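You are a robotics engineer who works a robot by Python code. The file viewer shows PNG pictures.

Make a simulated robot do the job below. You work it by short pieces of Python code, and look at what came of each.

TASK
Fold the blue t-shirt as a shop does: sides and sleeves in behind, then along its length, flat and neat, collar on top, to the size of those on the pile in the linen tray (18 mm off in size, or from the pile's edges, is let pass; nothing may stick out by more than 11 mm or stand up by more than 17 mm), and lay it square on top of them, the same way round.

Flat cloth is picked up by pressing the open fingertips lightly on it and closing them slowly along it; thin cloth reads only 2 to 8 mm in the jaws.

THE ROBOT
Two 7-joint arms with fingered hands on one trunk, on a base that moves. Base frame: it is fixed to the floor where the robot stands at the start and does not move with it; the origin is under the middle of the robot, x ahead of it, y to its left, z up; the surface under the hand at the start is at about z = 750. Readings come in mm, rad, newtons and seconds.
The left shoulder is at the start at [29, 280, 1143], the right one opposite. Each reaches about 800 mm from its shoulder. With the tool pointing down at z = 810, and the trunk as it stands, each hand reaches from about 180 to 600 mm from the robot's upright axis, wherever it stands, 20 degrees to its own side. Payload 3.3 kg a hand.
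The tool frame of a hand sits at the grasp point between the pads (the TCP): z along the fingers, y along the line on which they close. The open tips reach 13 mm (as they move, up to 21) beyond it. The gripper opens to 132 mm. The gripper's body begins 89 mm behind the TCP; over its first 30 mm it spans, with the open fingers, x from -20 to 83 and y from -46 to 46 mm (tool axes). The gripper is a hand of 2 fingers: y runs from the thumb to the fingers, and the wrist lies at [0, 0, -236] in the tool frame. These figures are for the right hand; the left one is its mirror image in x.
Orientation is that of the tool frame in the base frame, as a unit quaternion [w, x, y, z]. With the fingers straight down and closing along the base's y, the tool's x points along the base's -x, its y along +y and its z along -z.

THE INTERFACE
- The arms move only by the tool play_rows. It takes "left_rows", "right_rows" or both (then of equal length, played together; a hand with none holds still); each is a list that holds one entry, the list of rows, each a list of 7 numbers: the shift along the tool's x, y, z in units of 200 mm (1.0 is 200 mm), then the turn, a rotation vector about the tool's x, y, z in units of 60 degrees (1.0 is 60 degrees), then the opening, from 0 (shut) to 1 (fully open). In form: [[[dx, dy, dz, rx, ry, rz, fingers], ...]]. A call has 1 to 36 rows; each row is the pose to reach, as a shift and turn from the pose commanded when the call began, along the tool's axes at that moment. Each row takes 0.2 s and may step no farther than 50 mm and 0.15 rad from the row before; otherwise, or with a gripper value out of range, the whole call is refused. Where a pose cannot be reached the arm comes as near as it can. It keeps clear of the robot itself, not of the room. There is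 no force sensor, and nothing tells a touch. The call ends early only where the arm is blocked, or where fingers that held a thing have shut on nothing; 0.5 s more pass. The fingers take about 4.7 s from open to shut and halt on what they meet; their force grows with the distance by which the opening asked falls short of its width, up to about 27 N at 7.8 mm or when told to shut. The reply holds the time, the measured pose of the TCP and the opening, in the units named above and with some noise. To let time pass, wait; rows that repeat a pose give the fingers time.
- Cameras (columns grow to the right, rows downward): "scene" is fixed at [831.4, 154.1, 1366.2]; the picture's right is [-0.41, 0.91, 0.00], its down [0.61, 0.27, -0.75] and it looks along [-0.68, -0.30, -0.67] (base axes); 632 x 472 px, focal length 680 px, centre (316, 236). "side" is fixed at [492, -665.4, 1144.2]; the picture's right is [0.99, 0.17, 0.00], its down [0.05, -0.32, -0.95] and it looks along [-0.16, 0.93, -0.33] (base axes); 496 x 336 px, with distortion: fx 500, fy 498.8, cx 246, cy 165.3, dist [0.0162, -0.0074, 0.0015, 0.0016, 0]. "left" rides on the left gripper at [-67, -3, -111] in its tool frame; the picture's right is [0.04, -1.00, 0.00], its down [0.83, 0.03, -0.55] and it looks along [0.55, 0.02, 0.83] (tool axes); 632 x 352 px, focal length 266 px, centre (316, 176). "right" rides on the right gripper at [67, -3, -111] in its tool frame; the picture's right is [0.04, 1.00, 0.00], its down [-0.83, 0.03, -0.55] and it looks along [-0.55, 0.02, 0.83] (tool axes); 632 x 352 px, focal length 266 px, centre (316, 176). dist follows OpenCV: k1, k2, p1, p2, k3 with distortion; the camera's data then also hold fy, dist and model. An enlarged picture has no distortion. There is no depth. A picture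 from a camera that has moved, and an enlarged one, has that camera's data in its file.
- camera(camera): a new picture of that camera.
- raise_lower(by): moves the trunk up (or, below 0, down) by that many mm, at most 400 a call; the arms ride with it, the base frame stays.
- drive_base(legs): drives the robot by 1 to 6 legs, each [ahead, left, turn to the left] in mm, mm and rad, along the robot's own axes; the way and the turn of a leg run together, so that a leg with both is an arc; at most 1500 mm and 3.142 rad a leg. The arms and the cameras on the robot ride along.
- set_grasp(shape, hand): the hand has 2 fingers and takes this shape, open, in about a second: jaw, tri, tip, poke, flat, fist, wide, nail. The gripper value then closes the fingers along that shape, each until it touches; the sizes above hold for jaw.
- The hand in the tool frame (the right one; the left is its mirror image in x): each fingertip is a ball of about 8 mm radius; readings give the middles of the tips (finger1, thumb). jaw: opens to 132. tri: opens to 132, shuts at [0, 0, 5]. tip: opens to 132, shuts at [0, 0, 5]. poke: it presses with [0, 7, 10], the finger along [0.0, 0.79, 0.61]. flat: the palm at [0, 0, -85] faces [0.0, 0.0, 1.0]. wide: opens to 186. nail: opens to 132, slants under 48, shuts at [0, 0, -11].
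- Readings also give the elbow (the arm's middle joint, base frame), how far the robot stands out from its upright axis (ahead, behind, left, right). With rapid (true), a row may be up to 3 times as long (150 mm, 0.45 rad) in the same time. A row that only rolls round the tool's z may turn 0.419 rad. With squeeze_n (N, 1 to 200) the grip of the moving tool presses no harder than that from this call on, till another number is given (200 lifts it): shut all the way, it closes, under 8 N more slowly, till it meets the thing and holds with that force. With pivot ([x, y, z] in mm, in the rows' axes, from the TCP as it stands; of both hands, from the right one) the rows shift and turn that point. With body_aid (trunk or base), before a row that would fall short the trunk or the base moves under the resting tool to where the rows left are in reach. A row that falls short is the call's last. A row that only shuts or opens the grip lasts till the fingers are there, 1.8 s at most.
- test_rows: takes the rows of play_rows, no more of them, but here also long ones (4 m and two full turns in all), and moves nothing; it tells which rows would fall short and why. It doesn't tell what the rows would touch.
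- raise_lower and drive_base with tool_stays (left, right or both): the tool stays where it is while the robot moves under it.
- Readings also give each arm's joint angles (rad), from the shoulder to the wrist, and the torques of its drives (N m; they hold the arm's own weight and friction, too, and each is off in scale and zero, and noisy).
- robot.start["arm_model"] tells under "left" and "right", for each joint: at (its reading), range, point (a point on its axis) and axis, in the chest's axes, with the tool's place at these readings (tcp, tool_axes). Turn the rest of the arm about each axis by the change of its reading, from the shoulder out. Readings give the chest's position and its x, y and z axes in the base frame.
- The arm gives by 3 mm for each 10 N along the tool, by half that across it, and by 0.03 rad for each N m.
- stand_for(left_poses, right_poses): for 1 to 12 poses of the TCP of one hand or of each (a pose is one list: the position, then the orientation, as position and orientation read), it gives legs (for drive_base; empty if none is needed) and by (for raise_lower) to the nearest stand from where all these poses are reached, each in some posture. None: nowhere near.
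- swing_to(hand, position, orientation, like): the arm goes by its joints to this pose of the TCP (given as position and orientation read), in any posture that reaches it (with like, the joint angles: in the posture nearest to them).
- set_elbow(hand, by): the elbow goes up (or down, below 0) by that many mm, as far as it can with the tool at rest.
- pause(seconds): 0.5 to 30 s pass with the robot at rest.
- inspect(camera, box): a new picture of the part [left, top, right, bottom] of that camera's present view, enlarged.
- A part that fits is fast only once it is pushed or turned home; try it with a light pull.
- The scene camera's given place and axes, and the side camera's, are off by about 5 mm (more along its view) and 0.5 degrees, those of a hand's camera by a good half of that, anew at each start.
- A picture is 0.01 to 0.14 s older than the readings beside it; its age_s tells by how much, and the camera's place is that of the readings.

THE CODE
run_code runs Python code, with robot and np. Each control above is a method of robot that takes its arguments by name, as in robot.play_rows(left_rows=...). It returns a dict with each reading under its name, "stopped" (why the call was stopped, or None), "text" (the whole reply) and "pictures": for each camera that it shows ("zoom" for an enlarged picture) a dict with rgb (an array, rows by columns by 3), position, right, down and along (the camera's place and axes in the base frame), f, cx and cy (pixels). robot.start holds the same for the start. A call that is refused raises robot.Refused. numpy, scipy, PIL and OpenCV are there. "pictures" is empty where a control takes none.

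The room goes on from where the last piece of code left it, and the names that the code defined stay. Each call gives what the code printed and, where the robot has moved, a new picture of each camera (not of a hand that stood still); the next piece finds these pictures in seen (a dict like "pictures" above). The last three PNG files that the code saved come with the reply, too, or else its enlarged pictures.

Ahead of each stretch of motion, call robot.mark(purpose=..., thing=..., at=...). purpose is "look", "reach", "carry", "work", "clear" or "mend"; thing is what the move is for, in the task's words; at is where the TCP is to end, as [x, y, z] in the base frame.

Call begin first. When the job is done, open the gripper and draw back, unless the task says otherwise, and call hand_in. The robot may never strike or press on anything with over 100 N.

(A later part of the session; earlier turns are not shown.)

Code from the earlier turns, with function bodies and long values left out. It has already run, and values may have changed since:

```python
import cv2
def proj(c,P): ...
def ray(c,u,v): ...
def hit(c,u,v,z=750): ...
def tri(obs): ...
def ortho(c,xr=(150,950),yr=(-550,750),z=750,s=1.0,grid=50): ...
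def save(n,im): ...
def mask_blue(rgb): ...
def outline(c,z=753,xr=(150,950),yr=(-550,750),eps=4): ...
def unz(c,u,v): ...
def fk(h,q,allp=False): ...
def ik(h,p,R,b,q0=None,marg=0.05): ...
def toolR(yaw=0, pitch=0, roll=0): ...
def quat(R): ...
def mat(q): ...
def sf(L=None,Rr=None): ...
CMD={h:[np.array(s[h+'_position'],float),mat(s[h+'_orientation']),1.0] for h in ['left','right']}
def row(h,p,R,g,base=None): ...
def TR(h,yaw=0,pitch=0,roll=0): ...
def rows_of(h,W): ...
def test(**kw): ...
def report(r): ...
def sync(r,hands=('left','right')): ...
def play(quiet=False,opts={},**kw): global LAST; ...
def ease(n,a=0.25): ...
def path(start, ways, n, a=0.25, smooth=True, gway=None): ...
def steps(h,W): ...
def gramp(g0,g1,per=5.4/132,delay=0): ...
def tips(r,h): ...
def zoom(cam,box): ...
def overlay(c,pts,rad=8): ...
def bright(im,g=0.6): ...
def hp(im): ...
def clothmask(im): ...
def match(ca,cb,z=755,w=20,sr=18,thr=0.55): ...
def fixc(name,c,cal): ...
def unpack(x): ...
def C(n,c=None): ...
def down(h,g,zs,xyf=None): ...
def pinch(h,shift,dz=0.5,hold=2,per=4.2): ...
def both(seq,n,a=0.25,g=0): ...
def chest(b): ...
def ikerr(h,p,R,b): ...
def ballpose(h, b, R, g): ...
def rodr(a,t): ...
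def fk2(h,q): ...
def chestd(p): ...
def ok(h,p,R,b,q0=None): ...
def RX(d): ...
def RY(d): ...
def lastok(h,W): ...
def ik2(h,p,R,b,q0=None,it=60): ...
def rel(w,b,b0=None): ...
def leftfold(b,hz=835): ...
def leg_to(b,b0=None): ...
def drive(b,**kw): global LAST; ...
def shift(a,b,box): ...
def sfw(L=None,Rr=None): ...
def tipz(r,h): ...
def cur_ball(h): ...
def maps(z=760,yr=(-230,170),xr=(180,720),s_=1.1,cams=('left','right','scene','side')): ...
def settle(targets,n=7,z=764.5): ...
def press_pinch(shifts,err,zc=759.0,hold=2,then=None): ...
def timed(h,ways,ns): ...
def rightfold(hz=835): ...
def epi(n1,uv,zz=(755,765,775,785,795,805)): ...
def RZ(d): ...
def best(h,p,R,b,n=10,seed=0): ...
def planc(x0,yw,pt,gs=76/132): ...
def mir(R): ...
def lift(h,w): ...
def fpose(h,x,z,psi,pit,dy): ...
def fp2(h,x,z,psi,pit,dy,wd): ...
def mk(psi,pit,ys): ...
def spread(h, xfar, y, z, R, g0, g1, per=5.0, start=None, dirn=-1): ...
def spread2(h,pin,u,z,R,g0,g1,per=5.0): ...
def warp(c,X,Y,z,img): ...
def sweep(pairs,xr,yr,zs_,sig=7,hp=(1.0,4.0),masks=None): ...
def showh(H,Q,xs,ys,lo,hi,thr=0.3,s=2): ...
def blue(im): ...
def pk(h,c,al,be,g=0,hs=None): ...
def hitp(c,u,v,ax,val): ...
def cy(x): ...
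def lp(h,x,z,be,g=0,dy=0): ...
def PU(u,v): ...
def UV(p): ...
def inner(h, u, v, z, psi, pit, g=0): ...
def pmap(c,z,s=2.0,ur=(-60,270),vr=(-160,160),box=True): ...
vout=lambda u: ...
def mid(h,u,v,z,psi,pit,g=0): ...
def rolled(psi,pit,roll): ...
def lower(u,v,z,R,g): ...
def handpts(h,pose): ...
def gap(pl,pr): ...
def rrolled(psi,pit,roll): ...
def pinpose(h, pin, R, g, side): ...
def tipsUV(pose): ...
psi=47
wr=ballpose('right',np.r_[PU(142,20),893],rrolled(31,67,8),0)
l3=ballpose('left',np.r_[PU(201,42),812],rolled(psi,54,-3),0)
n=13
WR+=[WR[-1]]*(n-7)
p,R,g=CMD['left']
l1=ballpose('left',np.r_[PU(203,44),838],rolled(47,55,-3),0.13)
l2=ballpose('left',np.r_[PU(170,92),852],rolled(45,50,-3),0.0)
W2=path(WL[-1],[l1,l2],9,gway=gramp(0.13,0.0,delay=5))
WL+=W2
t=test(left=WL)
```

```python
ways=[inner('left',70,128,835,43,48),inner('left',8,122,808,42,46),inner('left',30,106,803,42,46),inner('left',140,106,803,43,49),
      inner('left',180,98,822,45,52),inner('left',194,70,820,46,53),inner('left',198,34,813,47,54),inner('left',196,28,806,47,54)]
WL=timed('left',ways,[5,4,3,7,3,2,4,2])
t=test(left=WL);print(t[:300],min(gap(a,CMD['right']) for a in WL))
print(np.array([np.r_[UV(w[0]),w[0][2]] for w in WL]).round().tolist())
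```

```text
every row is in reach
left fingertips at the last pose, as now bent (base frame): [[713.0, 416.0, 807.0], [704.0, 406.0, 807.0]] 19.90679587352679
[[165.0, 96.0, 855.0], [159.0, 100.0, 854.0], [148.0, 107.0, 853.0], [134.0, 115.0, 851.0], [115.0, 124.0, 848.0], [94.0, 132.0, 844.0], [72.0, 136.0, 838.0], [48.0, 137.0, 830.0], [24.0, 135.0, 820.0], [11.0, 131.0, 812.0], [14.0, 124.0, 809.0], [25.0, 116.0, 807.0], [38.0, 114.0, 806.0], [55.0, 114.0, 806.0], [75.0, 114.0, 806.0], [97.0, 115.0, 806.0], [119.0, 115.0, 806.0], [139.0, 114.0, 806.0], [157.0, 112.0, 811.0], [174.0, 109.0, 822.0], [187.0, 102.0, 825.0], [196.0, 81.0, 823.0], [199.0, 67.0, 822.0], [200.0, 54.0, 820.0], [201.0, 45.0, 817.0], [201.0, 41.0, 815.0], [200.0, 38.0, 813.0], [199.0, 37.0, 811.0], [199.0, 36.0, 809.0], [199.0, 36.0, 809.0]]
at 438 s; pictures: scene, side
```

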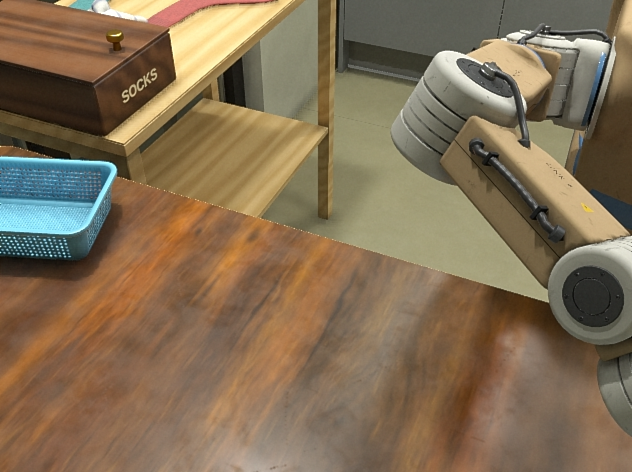

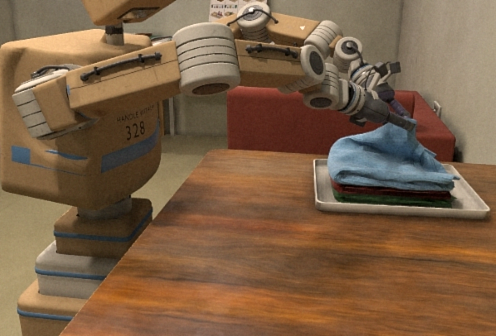

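```python
WL=path(CMD['left'],[inner('left',70,128,838,43,48),inner('left',8,126,812,42,46)],9)
robot.mark(purpose='mend',thing="blue t-shirt's left edge",at=[float(x) for x in WL[-1][0]])
r=play(left=WL)
cl=C('left',robot.camera(camera='left')['pictures']['left'])
save('a.png',np.hstack([pmap(cl,800,ur=(-60,240),vr=(-60,200)),pmap(cl,815,ur=(-60,240),vr=(-60,200))]))
save('b.png',cv2.resize(cl['rgb'],None,fx=1.8,fy=1.8,interpolation=cv2.INTER_CUBIC));print(UV(cl['position']),cl['position'][2])
```

```text
left [510.4 493.2 815.1] err [-2.3 -0.2 -0.4] rot [-0.001 -0.    -0.005] w 0.3 [[0.1, 4.7, 4.1], [0.3, -8.8, 3.6]] q [2.314, 0.546, -2.159, 1.946, -0.539, -0.161, -2.409] tq [13.86, -0.92, 7.58, -2.56, 0.64, -0.36, -0.14] elb [237.0, 789.0, 1100.0]
right [651.4 389.1 894.3] err [ 0.6 -0.4 -0.7] rot [-0.004  0.001 -0.001] w 11.9 [[-0.1, 5.5, 1.9], [-0.1, -11.5, 2.4]] q [2.066, 0.218, -1.974, 1.325, -0.34, -0.234, -2.431] tq [15.78, 1.08, 5.7, -1.58, 1.08, -0.43, -0.08] elb [305.0, 61.0, 1056.0]
t 441.1 stopped None base [-29.5, 366.3, 0.024] chest [7.1, 372.0, 968.1] [0.9885, 0.0234, -0.1495]
[-22.17507793 156.54363686] 942.8819260728038
at 441 s; pictures: scene, left, side, a.png, b.png
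```

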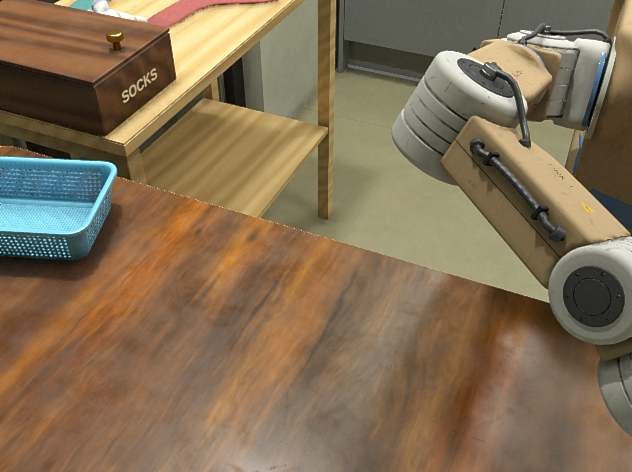

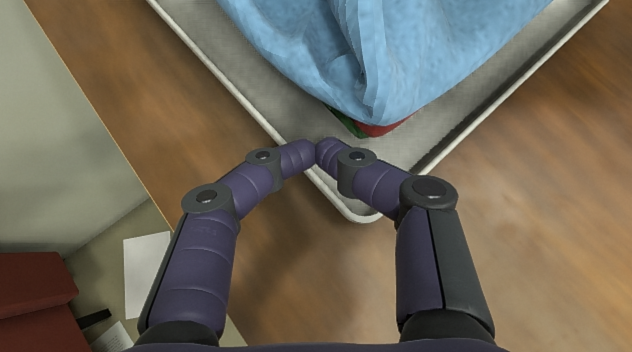

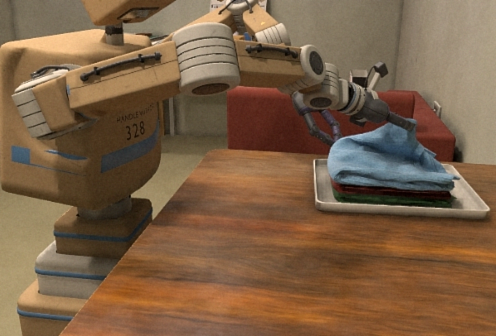

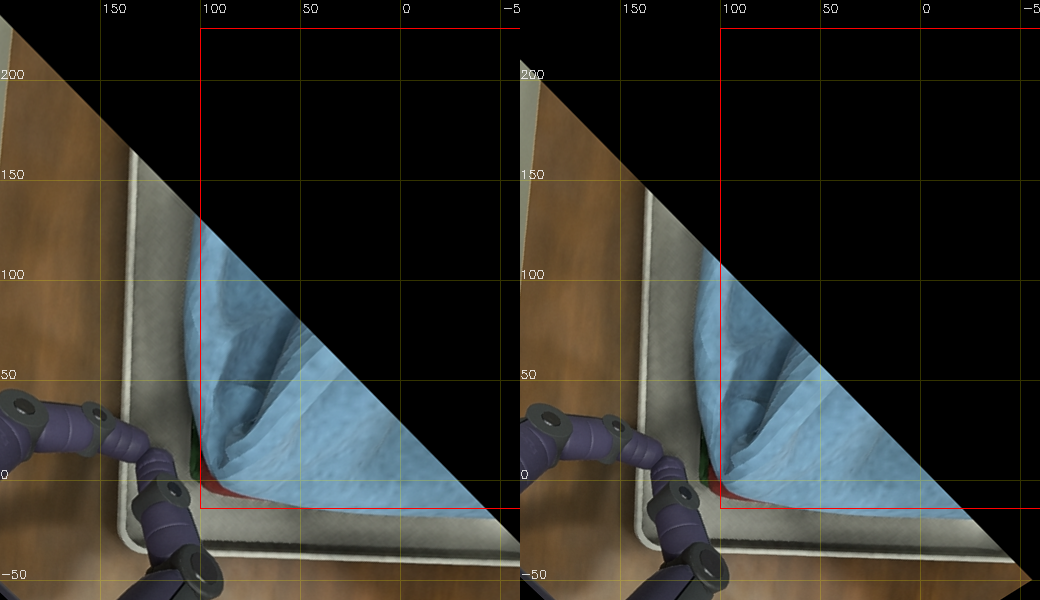

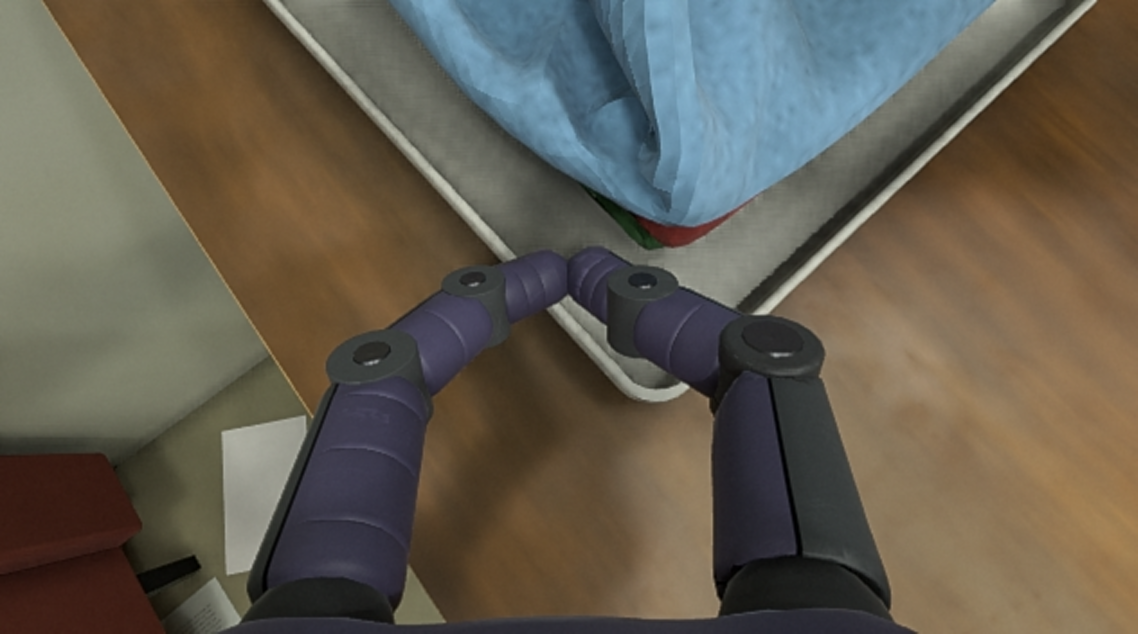

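```python
ways=[inner('left',30,107,802,42,46),inner('left',60,103,802,42,47),inner('left',130,104,802,43,49),
      inner('left',175,101,822,45,52),inner('left',194,72,820,46,53),inner('left',198,34,813,47,54),inner('left',196,28,806,47,54)]
WL=timed('left',ways,[4,2,5,3,2,4,3])
WL+=path(WL[-1],[inner('left',194,36,826,47,54),inner('left',168,90,850,45,50)],7)
t=test(left=WL);print(t[:100],min(gap(a,CMD['right']) for a in WL))
if 'every row' in t:
    robot.mark(purpose='mend',thing="blue t-shirt's left edge and flap corner",at=[float(x) for x in WL[-1][0]])
    r=play(left=WL)
    cl=C('left',robot.camera(camera='left')['pictures']['left']);cr=C('right',robot.camera(camera='right')['pictures']['right'])
    save('a.png',np.hstack([pmap(cl,800,ur=(0,270),vr=(-120,200)),pmap(cr,800,ur=(0,270),vr=(-120,200))]))
    save('b.png',cv2.resize(cl['rgb'],None,fx=1.8,fy=1.8,interpolation=cv2.INTER_CUBIC))
```

```text
every row is in reach
left fingertips at the last pose, as now bent (base frame): [[679.0, 475.0, 85 14.161981587057532
left [674.5 472.8 853.5] err [-1.1  0.2  0.3] rot [-0.    -0.002  0.001] w 3.4 [[0.1, 4.7, 4.1], [0.3, -9.1, 2.3]] q [2.093, 0.201, -2.155, 0.951, -0.407, 0.37, -2.677] tq [18.6, -0.07, 5.47, -3.45, 0.74, -0.12, -0.11] elb [290.0, 694.0, 1058.0]
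right [651.5 388.8 894.3] err [ 0.7 -0.7 -0.7] rot [-0.004  0.001 -0.001] w 11.9 [[-0.1, 5.5, 1.9], [-0.1, -11.5, 2.4]] q [2.068, 0.22, -1.974, 1.326, -0.34, -0.236, -2.431] tq [16.01, 0.9, 5.75, -1.36, 1.03, -0.48, -0.07] elb [305.0, 60.0, 1056.0]
t 450.8 stopped None base [-29.5, 366.3, 0.024] chest [7.6, 371.7, 968.1] [0.9884, 0.0234, -0.15]
at 451 s; pictures: scene, left, side, a.png, b.png
```

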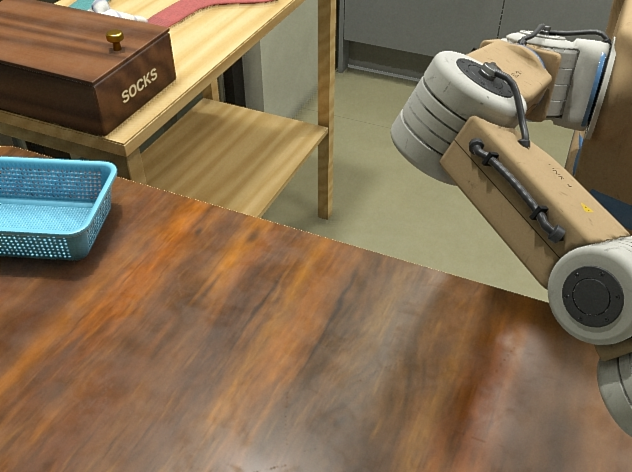

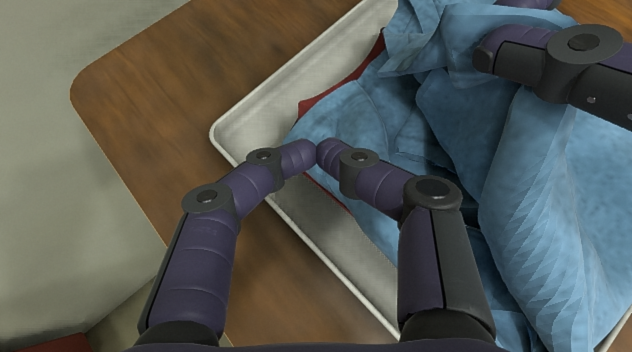

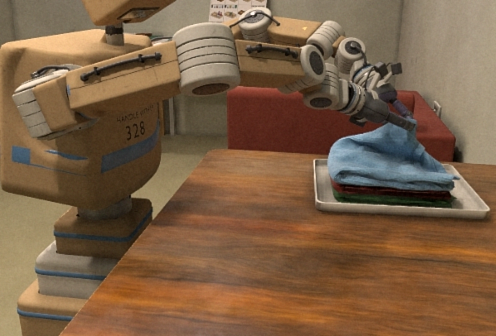

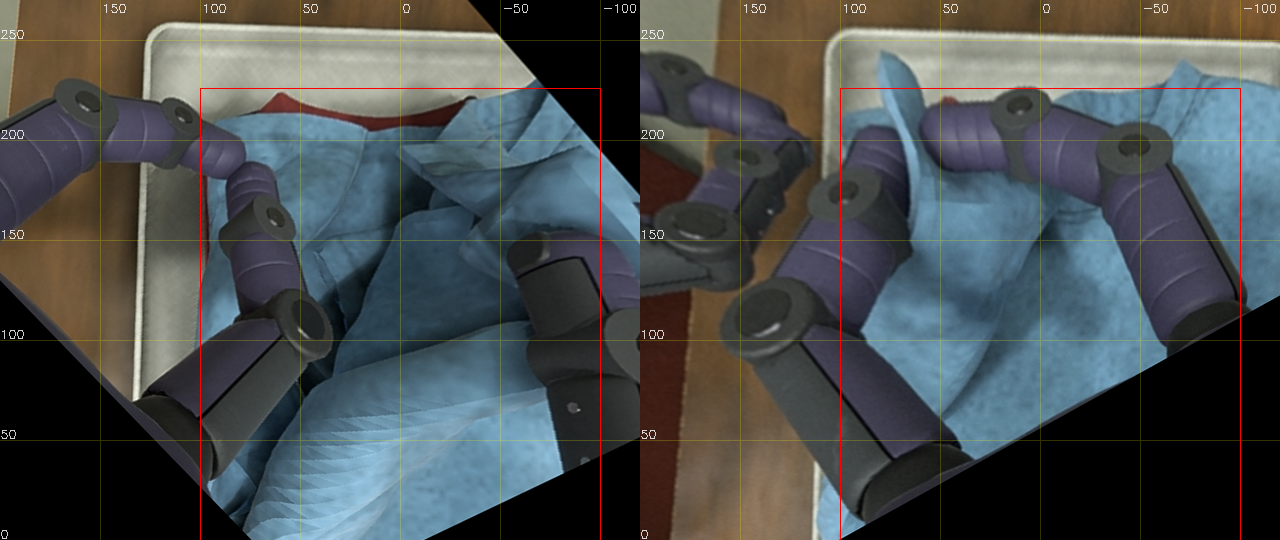

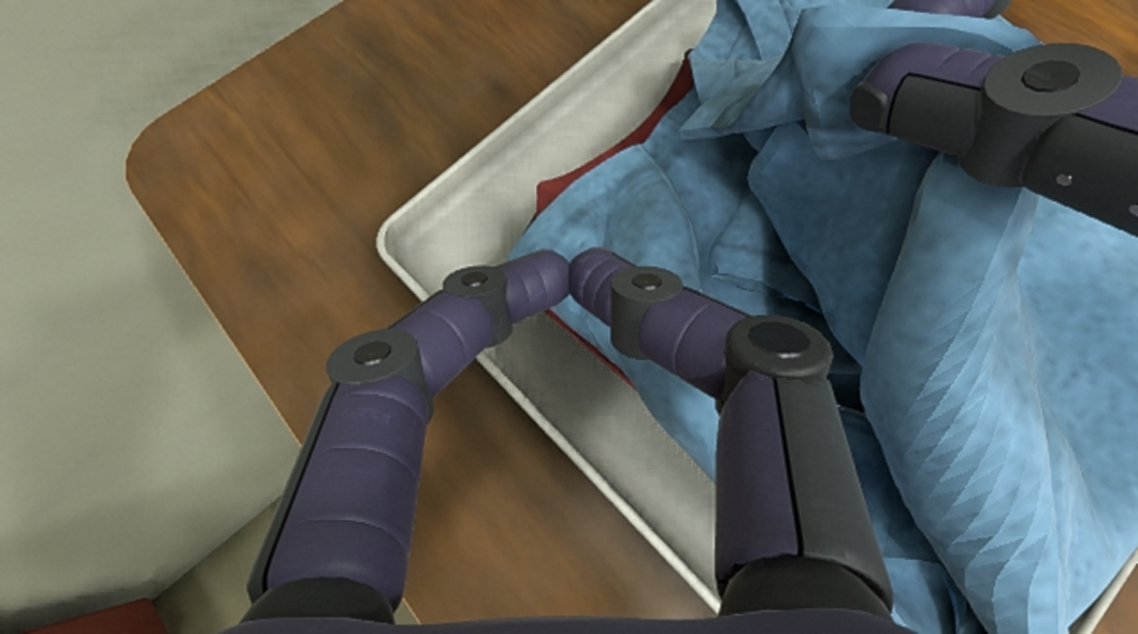

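```python
wa=ballpose('right',np.r_[PU(166,60),864],rrolled(34,63,-4),0)
wb=ballpose('right',np.r_[PU(181,86),832],rrolled(35,60,-12),0)
wc=ballpose('right',np.r_[PU(183,86),812],rrolled(35,59,-16),0)
n=14
WR=[tuple(CMD['right'])]*2+path(CMD['right'],[wa,wb,wc],n-2)
wl=ballpose('left',np.r_[PU(172,182),842],rolled(52,52,0),0)
WL=path(CMD['left'],[wl],7);WL+=[WL[-1]]*(n-7)
t=test(left=WL,right=WR);print(t[:200],min(gap(a,b) for a,b in zip(WL,WR)))
if 'every row' in t:
    robot.mark(purpose='mend',thing="blue t-shirt's collar half, left corner",at=[float(x) for x in wc[0]])
    r=play(left=WL,right=WR)
    cl=C('left',robot.camera(camera='left')['pictures']['left']);cr=C('right',robot.camera(camera='right')['pictures']['right'])
    save('a.png',np.hstack([pmap(cl,806,ur=(0,270),vr=(-120,200)),pmap(cr,806,ur=(0,270),vr=(-120,200))]))
    save('b.png',cv2.resize(cl['rgb'],None,fx=1.8,fy=1.8,interpolation=cv2.INTER_CUBIC))
    z=zoom('side',(305,100,496,230)); save('c.png',cv2.resize(z['rgb'],None,fx=2,fy=2,interpolation=cv2.INTER_CUBIC))
```

```text
every row is in reach
left fingertips at the last pose, as now bent (base frame): [[670.0, 561.0, 843.0], [659.0, 552.0, 843.0]]
right fingertips at the last pose, as now bent (base frame): [[692.0, 4 49.098391517271224
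left [663.9 559.4 845.4] err [-2.5  0.2  0.3] rot [-0.001  0.001  0.006] w 0.7 [[-0.3, 4.8, 5.2], [0.7, -8.4, 3.4]] q [2.077, 0.429, -2.201, 0.995, -0.278, 0.543, -2.864] tq [18.43, -0.54, 5.92, -3.18, 0.84, -0.07, -0.09] elb [275.0, 759.0, 1048.0]
right [688.  459.9 814.3] err [ 2.2  0.8 -0.3] rot [0.002 0.005 0.001] w 11.9 [[-0.1, 5.5, 1.9], [-0.1, -11.5, 2.4]] q [1.857, -0.241, -2.224, 0.522, -0.253, 0.236, -2.787] tq [15.27, 1.2, 2.31, -2.4, 0.45, -0.26, -0.11] elb [303.0, 190.0, 988.0]
t 454.6 stopped None base [-29.5, 366.3, 0.024] chest [7.3, 372.8, 968.1] [0.9884, 0.0232, -0.1498]
at 455 s; pictures: scene, right, left, side, a.png, b.png, c.png
```

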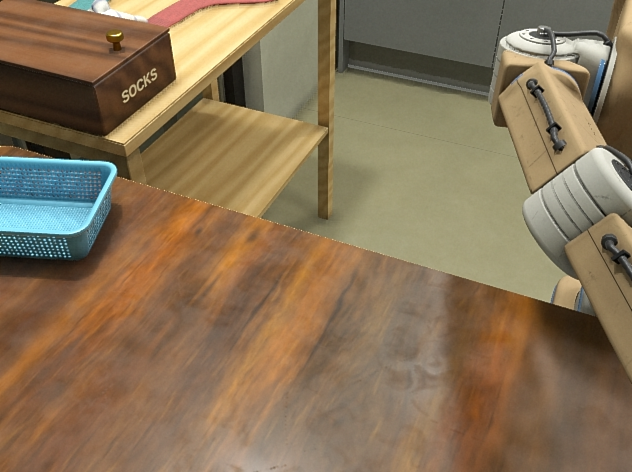

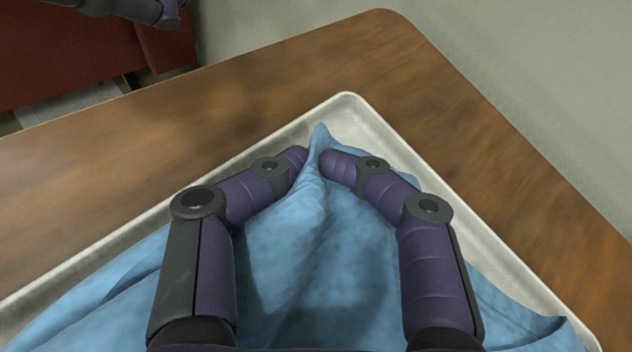

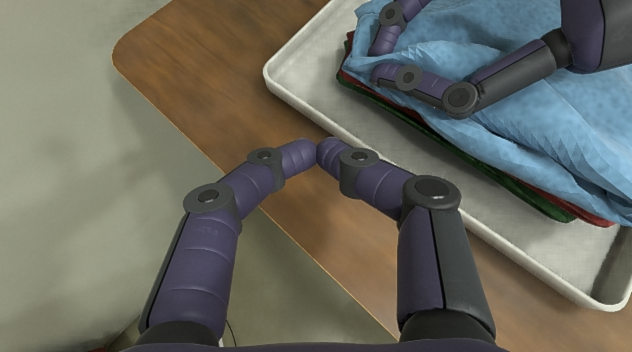

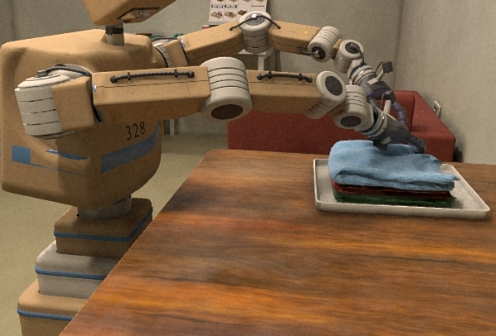

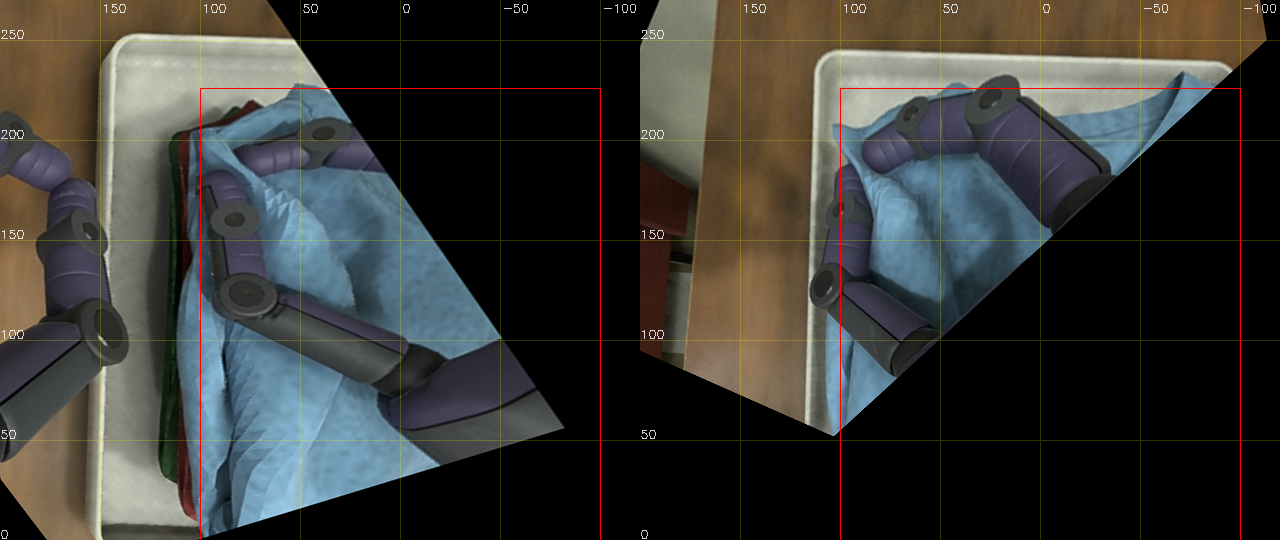

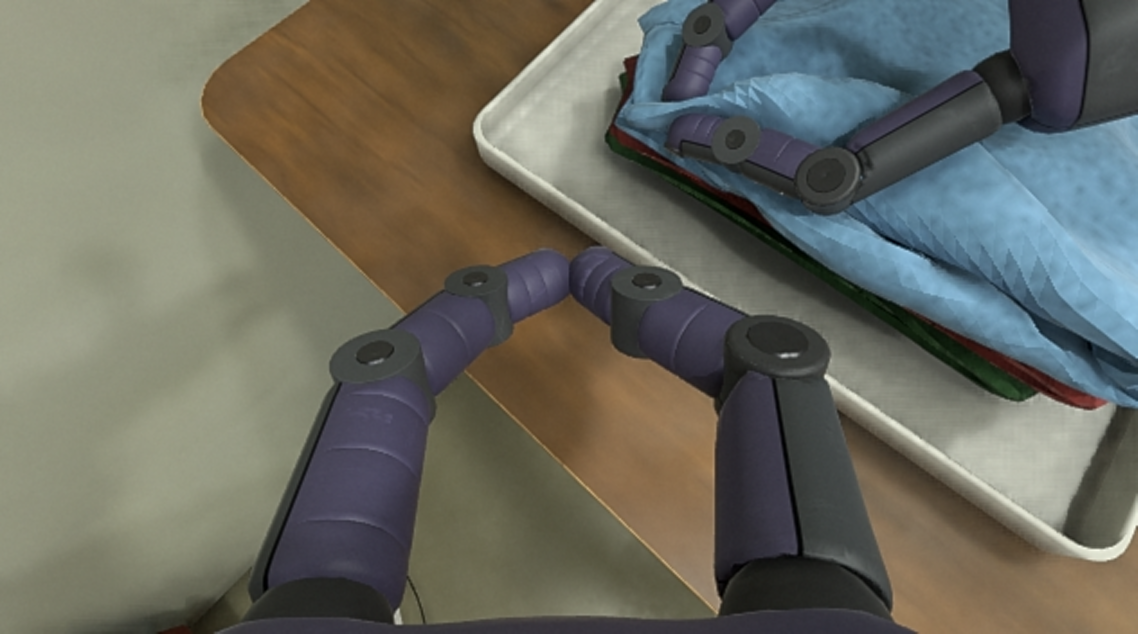

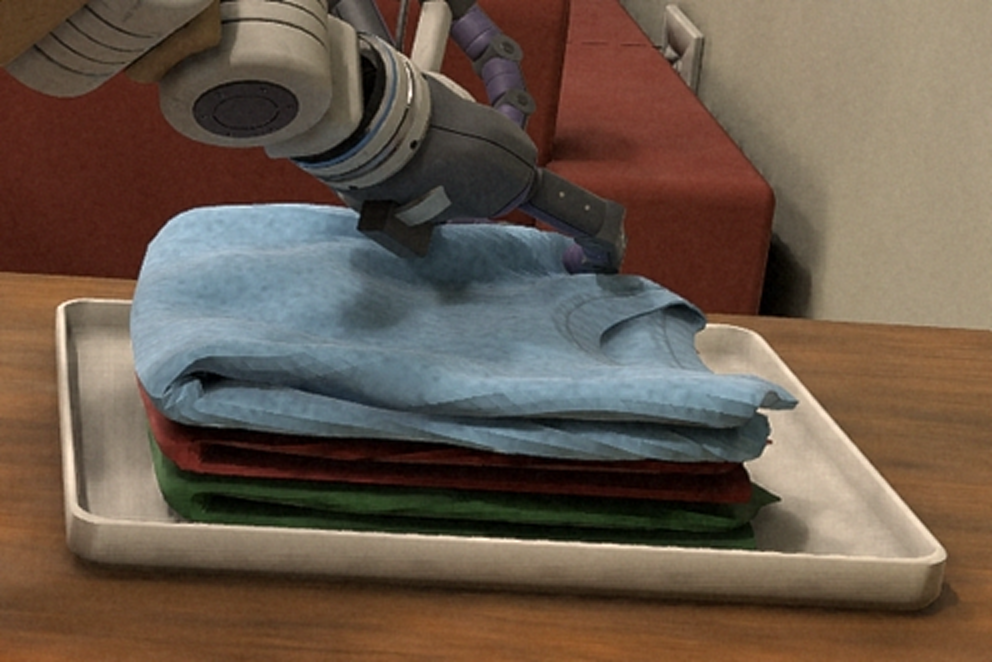

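```python
p,R,g=CMD['right']
pin=tipsUV(CMD['right']);pin=min(pin,key=lambda t:t[1]);print(pin)
WR=[pinpose('right',(pin[0],pin[1],pin[2]+1.0*i),rrolled(35,59,-16+2.5*i),0.04*(i+1),-1) for i in range(5)]
up=(WR[-1][0]+np.array([-6,2,34]),rrolled(35,60,0),0.2)
lookR=(np.array([545,280,925.]),TR('right',25,45),0.3);lookL=(np.array([545,458,925.]),TR('left',-15,45),0.3)
W2=path(WR[-1],[up,lookR],14);WR+=W2
n=len(WR)
WL=[tuple(CMD['left'])]*7+path(CMD['left'],[lookL],n-7,gway=gramp(0,0.3))
t=test(left=WL,right=WR);print(t[:200],min(gap(a,b) for a,b in zip(WL,WR)))
def survey(z=812):
    global cl,cr
    cl=C('left',robot.camera(camera='left')['pictures']['left']);cr=C('right',robot.camera(camera='right')['pictures']['right'])
    save('a.png',np.hstack([pmap(cl,z),pmap(cr,z)]))
    H,Q,xs,ys=sweep([(cl,cr)],(480,750),(240,500),np.arange(780,850,1.0),masks=blue)
    save('b.png',showh(H,Q,xs,ys,790,845,s=3))
    zz=zoom('side',(305,110,496,230)); save('c.png',cv2.resize(zz['rgb'],None,fx=2,fy=2,interpolation=cv2.INTER_CUBIC))
    return H,Q,xs,ys
if 'every row' in t:
    robot.mark(purpose='clear',thing="blue t-shirt",at=[float(x) for x in lookR[0]])
    r=play(left=WL,right=WR)
    HH=survey()
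```

```text
[189.0, 80.0, 814.0]
every row is in reach
left fingertips at the last pose, as now bent (base frame): [[547.0, 462.0, 921.0], [543.0, 449.0, 922.0]]
right fingertips at the last pose, as now bent (base frame): [[549.0, 2 23.351041954234397
left [543.1 457.9 925.1] err [-1.9 -0.1  0.1] rot [-0.001 -0.001  0.001] w 39.4 [[0.1, 28.5, 5.7], [0.6, -27.5, 5.1]] q [2.498, 0.192, -1.983, 1.621, -0.963, 0.019, -1.92] tq [13.33, 2.27, 5.5, -3.67, 0.3, -0.5, -0.17] elb [229.0, 687.0, 1163.0]
right [545.8 279.2 924.3] err [ 0.8 -0.8 -0.7] rot [-0.001  0.004  0.   ] w 38.1 [[-0.1, 28.4, 6.4], [-0.3, -28.7, 4.7]] q [2.419, 0.387, -1.88, 1.682, -0.977, 0.01, -2.162] tq [12.2, 0.25, 4.98, -2.27, 0.55, -0.52, -0.1] elb [249.0, 12.0, 1141.0]
t 459.4 stopped None base [-29.5, 366.3, 0.024] chest [6.6, 371.2, 968.1] [0.9886, 0.0234, -0.149]
at 459 s; pictures: scene, right, left, side, a.png, b.png, c.png
```

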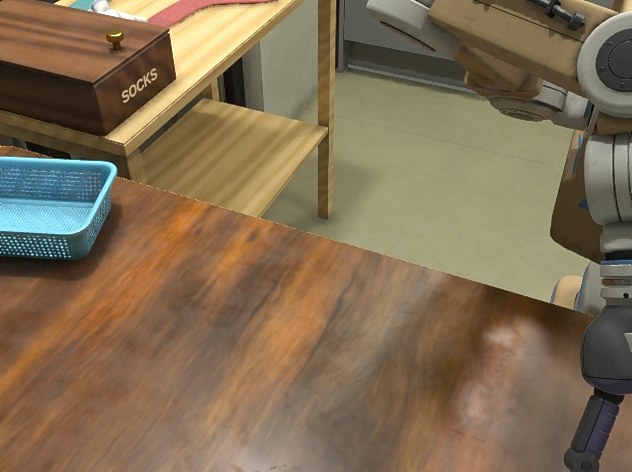

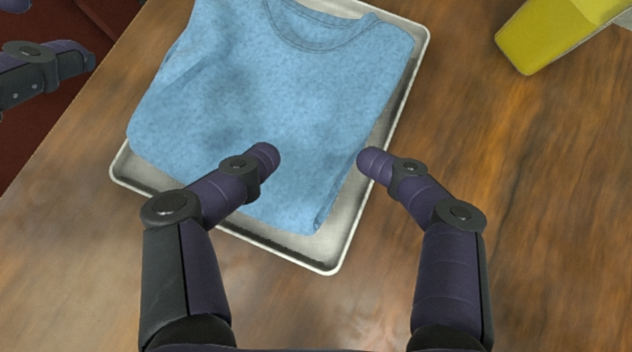

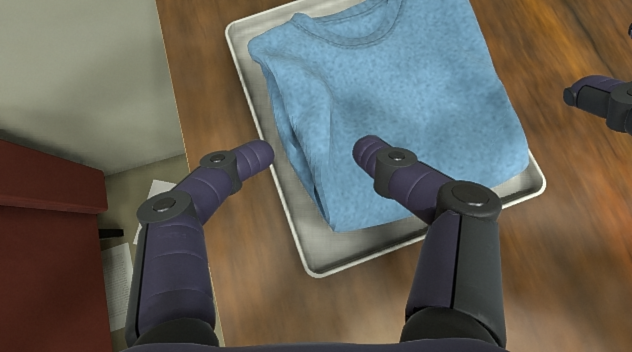

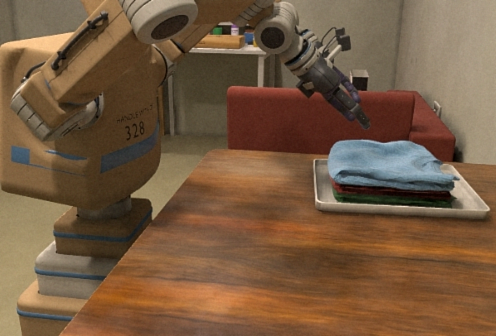

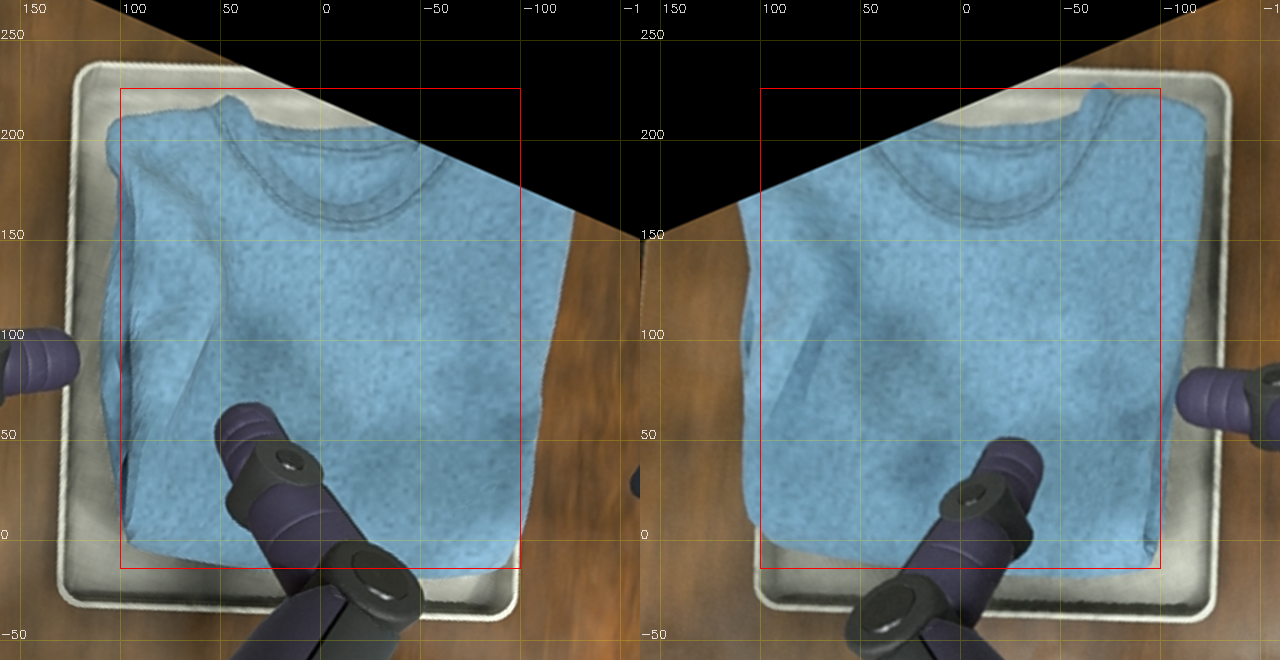

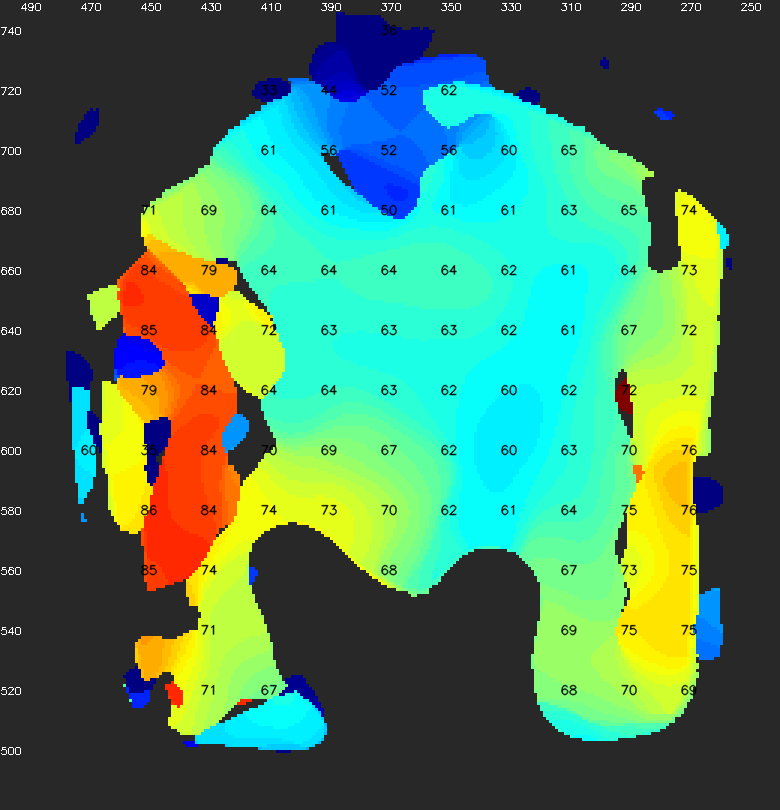

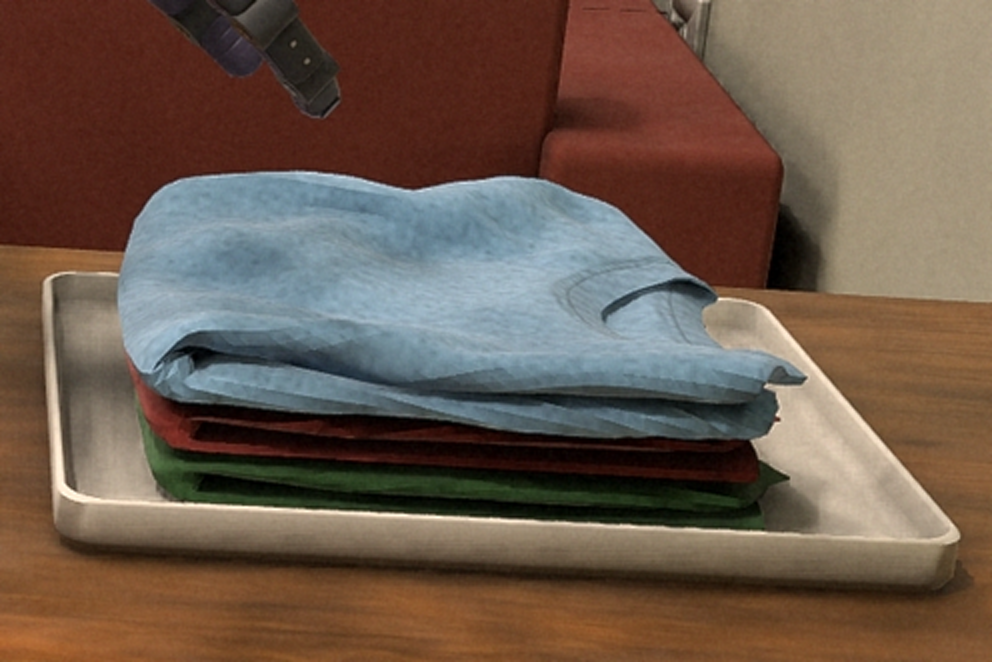

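```python
for psi in (0,8,16):
  for pit in (44,48,52,56):
    w=mid('left',188,75,850,psi,pit,0.2);w2=mid('left',188,75,815,psi,pit,0.2)
    w3=mid('left',150,0,895,psi+15,pit+8,0);w4=mid('left',192,82,815,psi,pit,0)
    W=path(CMD['left'],[w,w2],12);W+=path(w2,[w3],8);W+=path(w3,[w4],8)
    print(psi,pit,test(left=W)[:110].replace('\n',' '))
```

```text
0 44 left hand would fall short: row 7, 8, 9, 10, 11, 12, 13, 14, 15, 16, 24, 25, 26, 27, 28 (row 7: joint 7 at its
0 48 left hand would fall short: row 8, 9, 10, 11, 12 (row 8: joint 7 at its end (1 is at the shoulder); short by 1
0 52 every row is in reach left fingertips at the last pose, as now bent (base frame): [[694.0, 487.0, 815.0], [699
0 56 every row is in reach left fingertips at the last pose, as now bent (base frame): [[694.0, 487.0, 815.0], [699
8 44 left hand would fall short: row 7, 8, 9, 10, 11, 12, 13, 14, 26, 27, 28 (row 7: the arm would meet the robot's
8 48 every row is in reach left fingertips at the last pose, as now bent (base frame): [[698.0, 487.0, 815.0], [695
8 52 every row is in reach left fingertips at the last pose, as now bent (base frame): [[698.0, 487.0, 815.0], [695
8 56 every row is in reach left fingertips at the last pose, as now bent (base frame): [[698.0, 487.0, 815.0], [695
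16 44 every row is in reach left fingertips at the last pose, as now bent (base frame): [[702.0, 486.0, 814.0], [691
16 48 every row is in reach left fingertips at the last pose, as now bent (base frame): [[702.0, 486.0, 814.0], [691
16 52 every row is in reach left fingertips at the last pose, as now bent (base frame): [[702.0, 486.0, 815.0], [691
16 56 every row is in reach left fingertips at the last pose, as now bent (base frame): [[702.0, 486.0, 815.0], [691
at 459 s; pictures: scene, side
```

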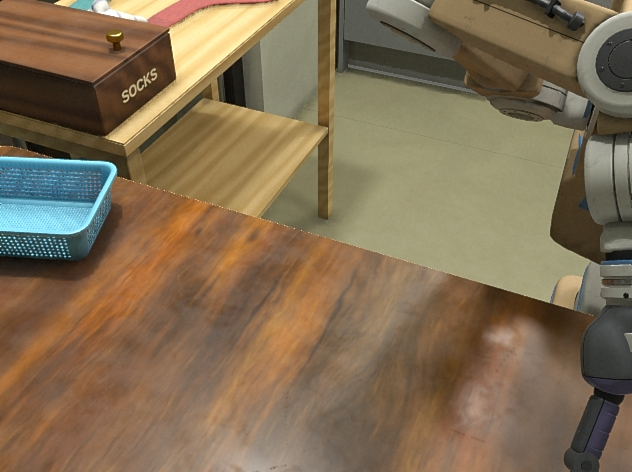

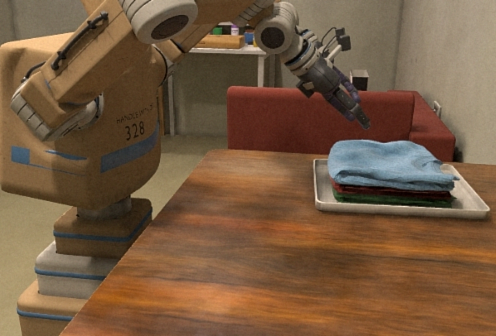

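```python
wl=mid('left',172,74,868,8,50,0.24);wr=mid('right',172,-108,868,8,50,0.24)
WL=path(CMD['left'],[wl],9);WR=path(CMD['right'],[wr],9)
t=test(left=WL,right=WR);print(t[:200])
if 'every row' in t:
    robot.mark(purpose='mend',thing="blue t-shirt's shoulders",at=[float(x) for x in wl[0]])
    r=play(left=WL,right=WR)
    pl0,pr0=cl,cr
    cl=C('left',robot.camera(camera='left')['pictures']['left']);cr=C('right',robot.camera(camera='right')['pictures']['right'])
    save('a.png',np.hstack([pmap(cl,812),pmap(cr,812)]))
    H,Q,xs,ys=sweep([(cl,cr),(cl,pl0),(cr,pr0)],(560,760),(230,510),np.arange(780,850,1.0),masks=blue,sig=5)
    save('b.png',showh(H,Q,xs,ys,790,845,s=3))
```

```text
every row is in reach
left fingertips at the last pose, as now bent (base frame): [[679.0, 477.0, 867.0], [676.0, 421.0, 868.0]]
right fingertips at the last pose, as now bent (base frame): [[704.0, 2
left [673.1 449.  871.6] err [-2.3 -0.   0.4] rot [-0.    -0.001  0.003] w 31.3 [[-0.1, 24.3, 5.7], [-0.5, -24.2, 4.5]] q [2.18, -0.169, -2.176, 0.857, -0.867, 0.026, -2.028] tq [17.75, 2.36, 3.53, -3.78, 0.25, -0.4, -0.13] elb [277.0, 586.0, 1079.0]
right [693.6 266.6 870.9] err [ 0.9 -0.2 -0.3] rot [ 0.002 -0.003 -0.001] w 32.0 [[0.2, 24.1, 4.6], [-0.3, -25.9, 4.8]] q [2.135, 0.117, -2.032, 0.991, -0.78, -0.024, -2.344] tq [16.63, 1.31, 4.01, -1.97, 0.69, -0.46, -0.1] elb [301.0, 90.0, 1074.0]
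t 462.4 stopped None base [-29.5, 366.3, 0.024] chest [7.5, 371.0, 968.1] [0.9884, 0.0235, -0.1499]
at 462 s; pictures: scene, right, left, side, a.png, b.png
```

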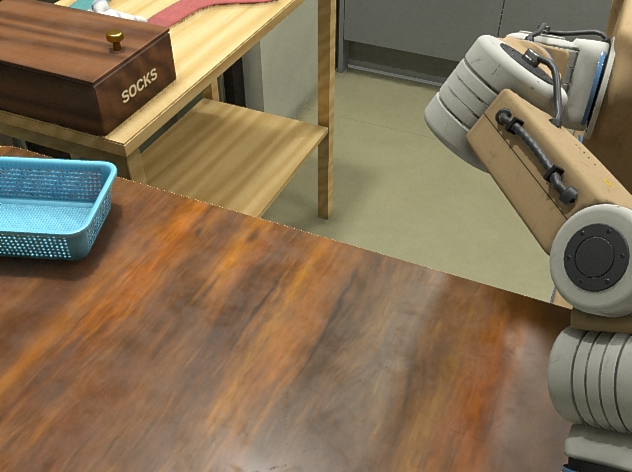

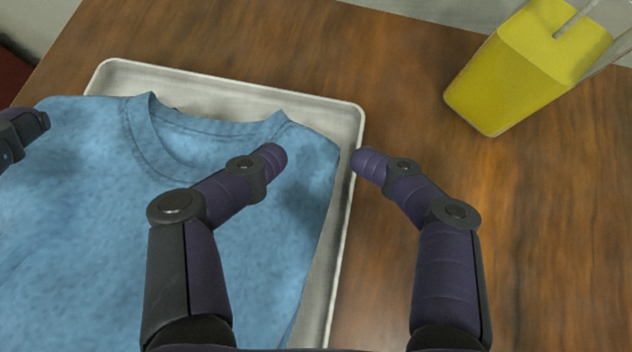

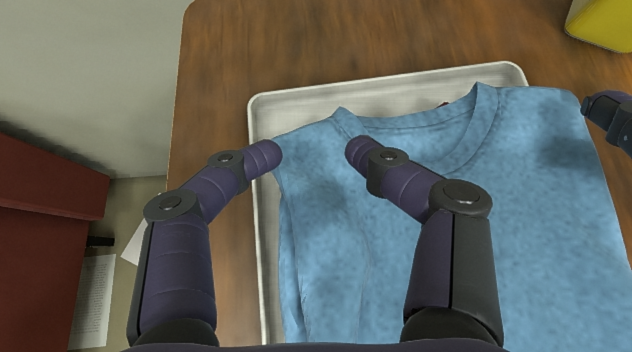

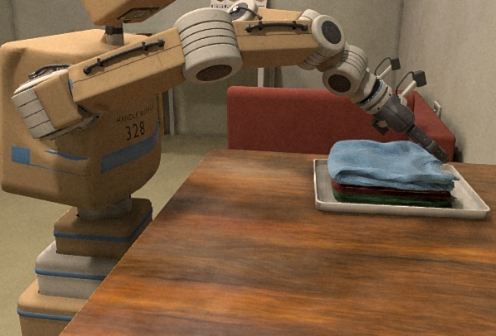

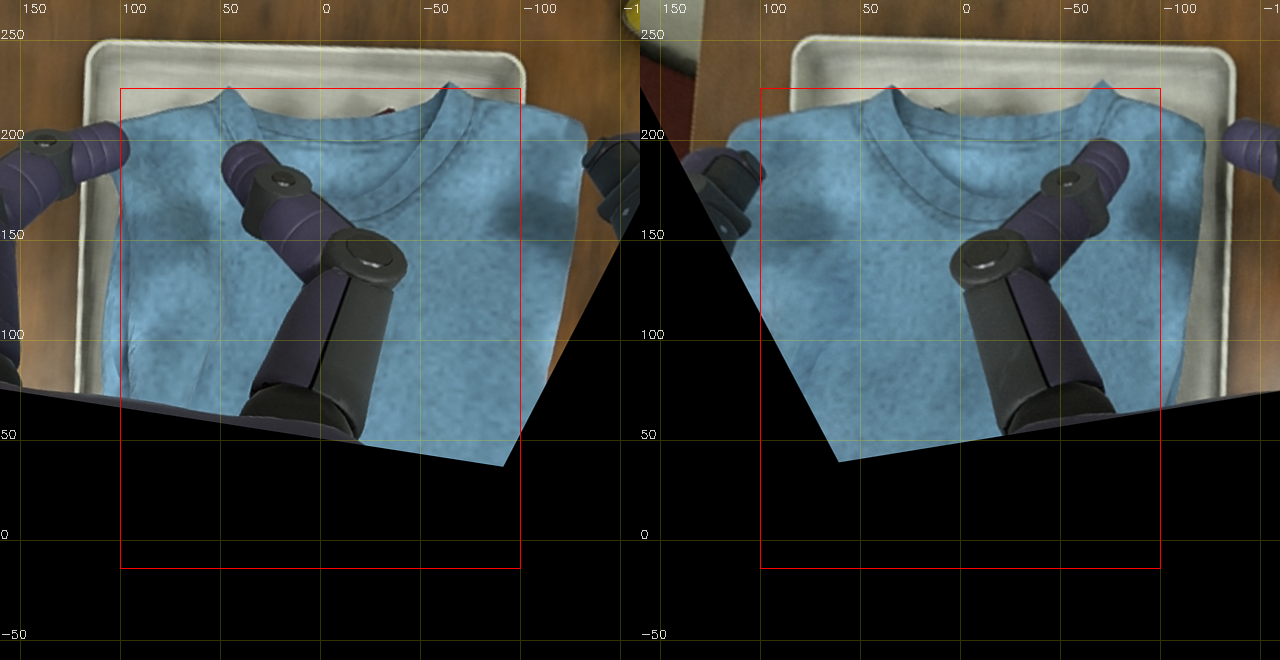

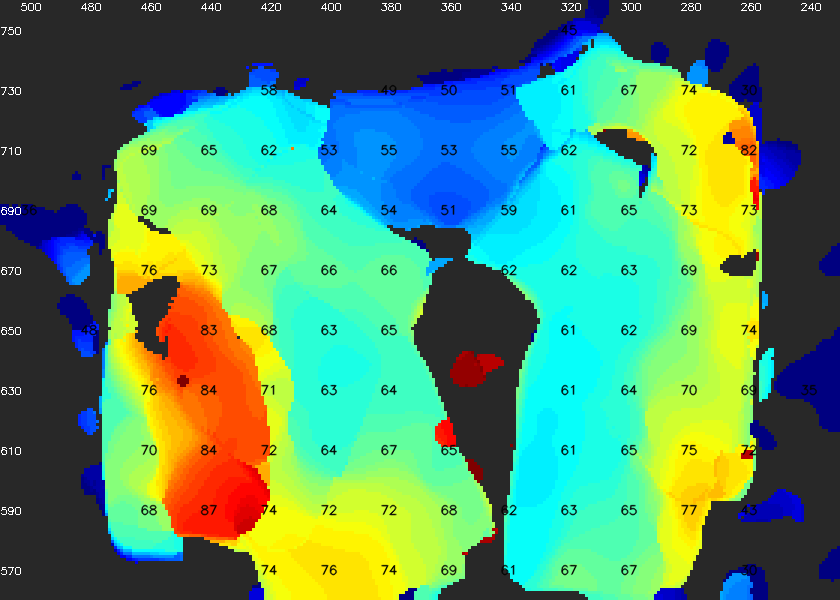

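```python
w=mid('left',192,73,813,8,50,0.2);wa=mid('left',190,73,832,8,50,0.2)
WL=path(CMD['left'],[wa,w],7)
WL+=[(w[0],w[1],float(g)) for g in np.r_[np.linspace(0.2,0,8)[1:],0,0]]
t=test(left=WL);print(t[:100],tipsUV(w))
if 'every row' in t:
    robot.mark(purpose='mend',thing="blue t-shirt's left shoulder",at=[float(x) for x in w[0]])
    r=play(left=WL)
    z=zoom('left',(170,70,470,290)); save('a.png',cv2.resize(z['rgb'],None,fx=1.8,fy=1.8,interpolation=cv2.INTER_CUBIC))
    z=zoom('right',(0,50,220,250)); save('b.png',cv2.resize(z['rgb'],None,fx=1.8,fy=1.8,interpolation=cv2.INTER_CUBIC))
```

```text
every row is in reach
left fingertips at the last pose, as now bent (base frame): [[698.0, 474.0, 81 [[195.0, 94.0, 813.0], [189.0, 52.0, 813.0]]
left [693.4 450.  816.4] err [-2.1  0.1  0.2] rot [-0.    -0.001  0.003] w 9.9 [[-0.4, 5.6, 2.3], [-0.1, -8.5, 2.8]] q [1.997, -0.204, -2.147, 0.677, -0.817, -0.04, -2.155] tq [17.7, 2.16, 3.41, -3.28, 0.37, -0.39, -0.18] elb [291.0, 576.0, 1030.0]
right [693.2 266.5 870.4] err [ 0.5 -0.3 -0.8] rot [ 0.002 -0.003 -0.001] w 32.0 [[0.2, 24.1, 4.6], [-0.3, -25.9, 4.8]] q [2.133, 0.119, -2.032, 0.997, -0.778, -0.028, -2.344] tq [16.45, 1.24, 4.12, -2.03, 0.7, -0.47, -0.09] elb [301.0, 89.0, 1074.0]
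t 466.4 stopped None base [-29.5, 366.3, 0.024] chest [7.4, 371.0, 968.8] [0.9885, 0.0235, -0.1493]
at 466 s; pictures: scene, left, side, a.png, b.png
```

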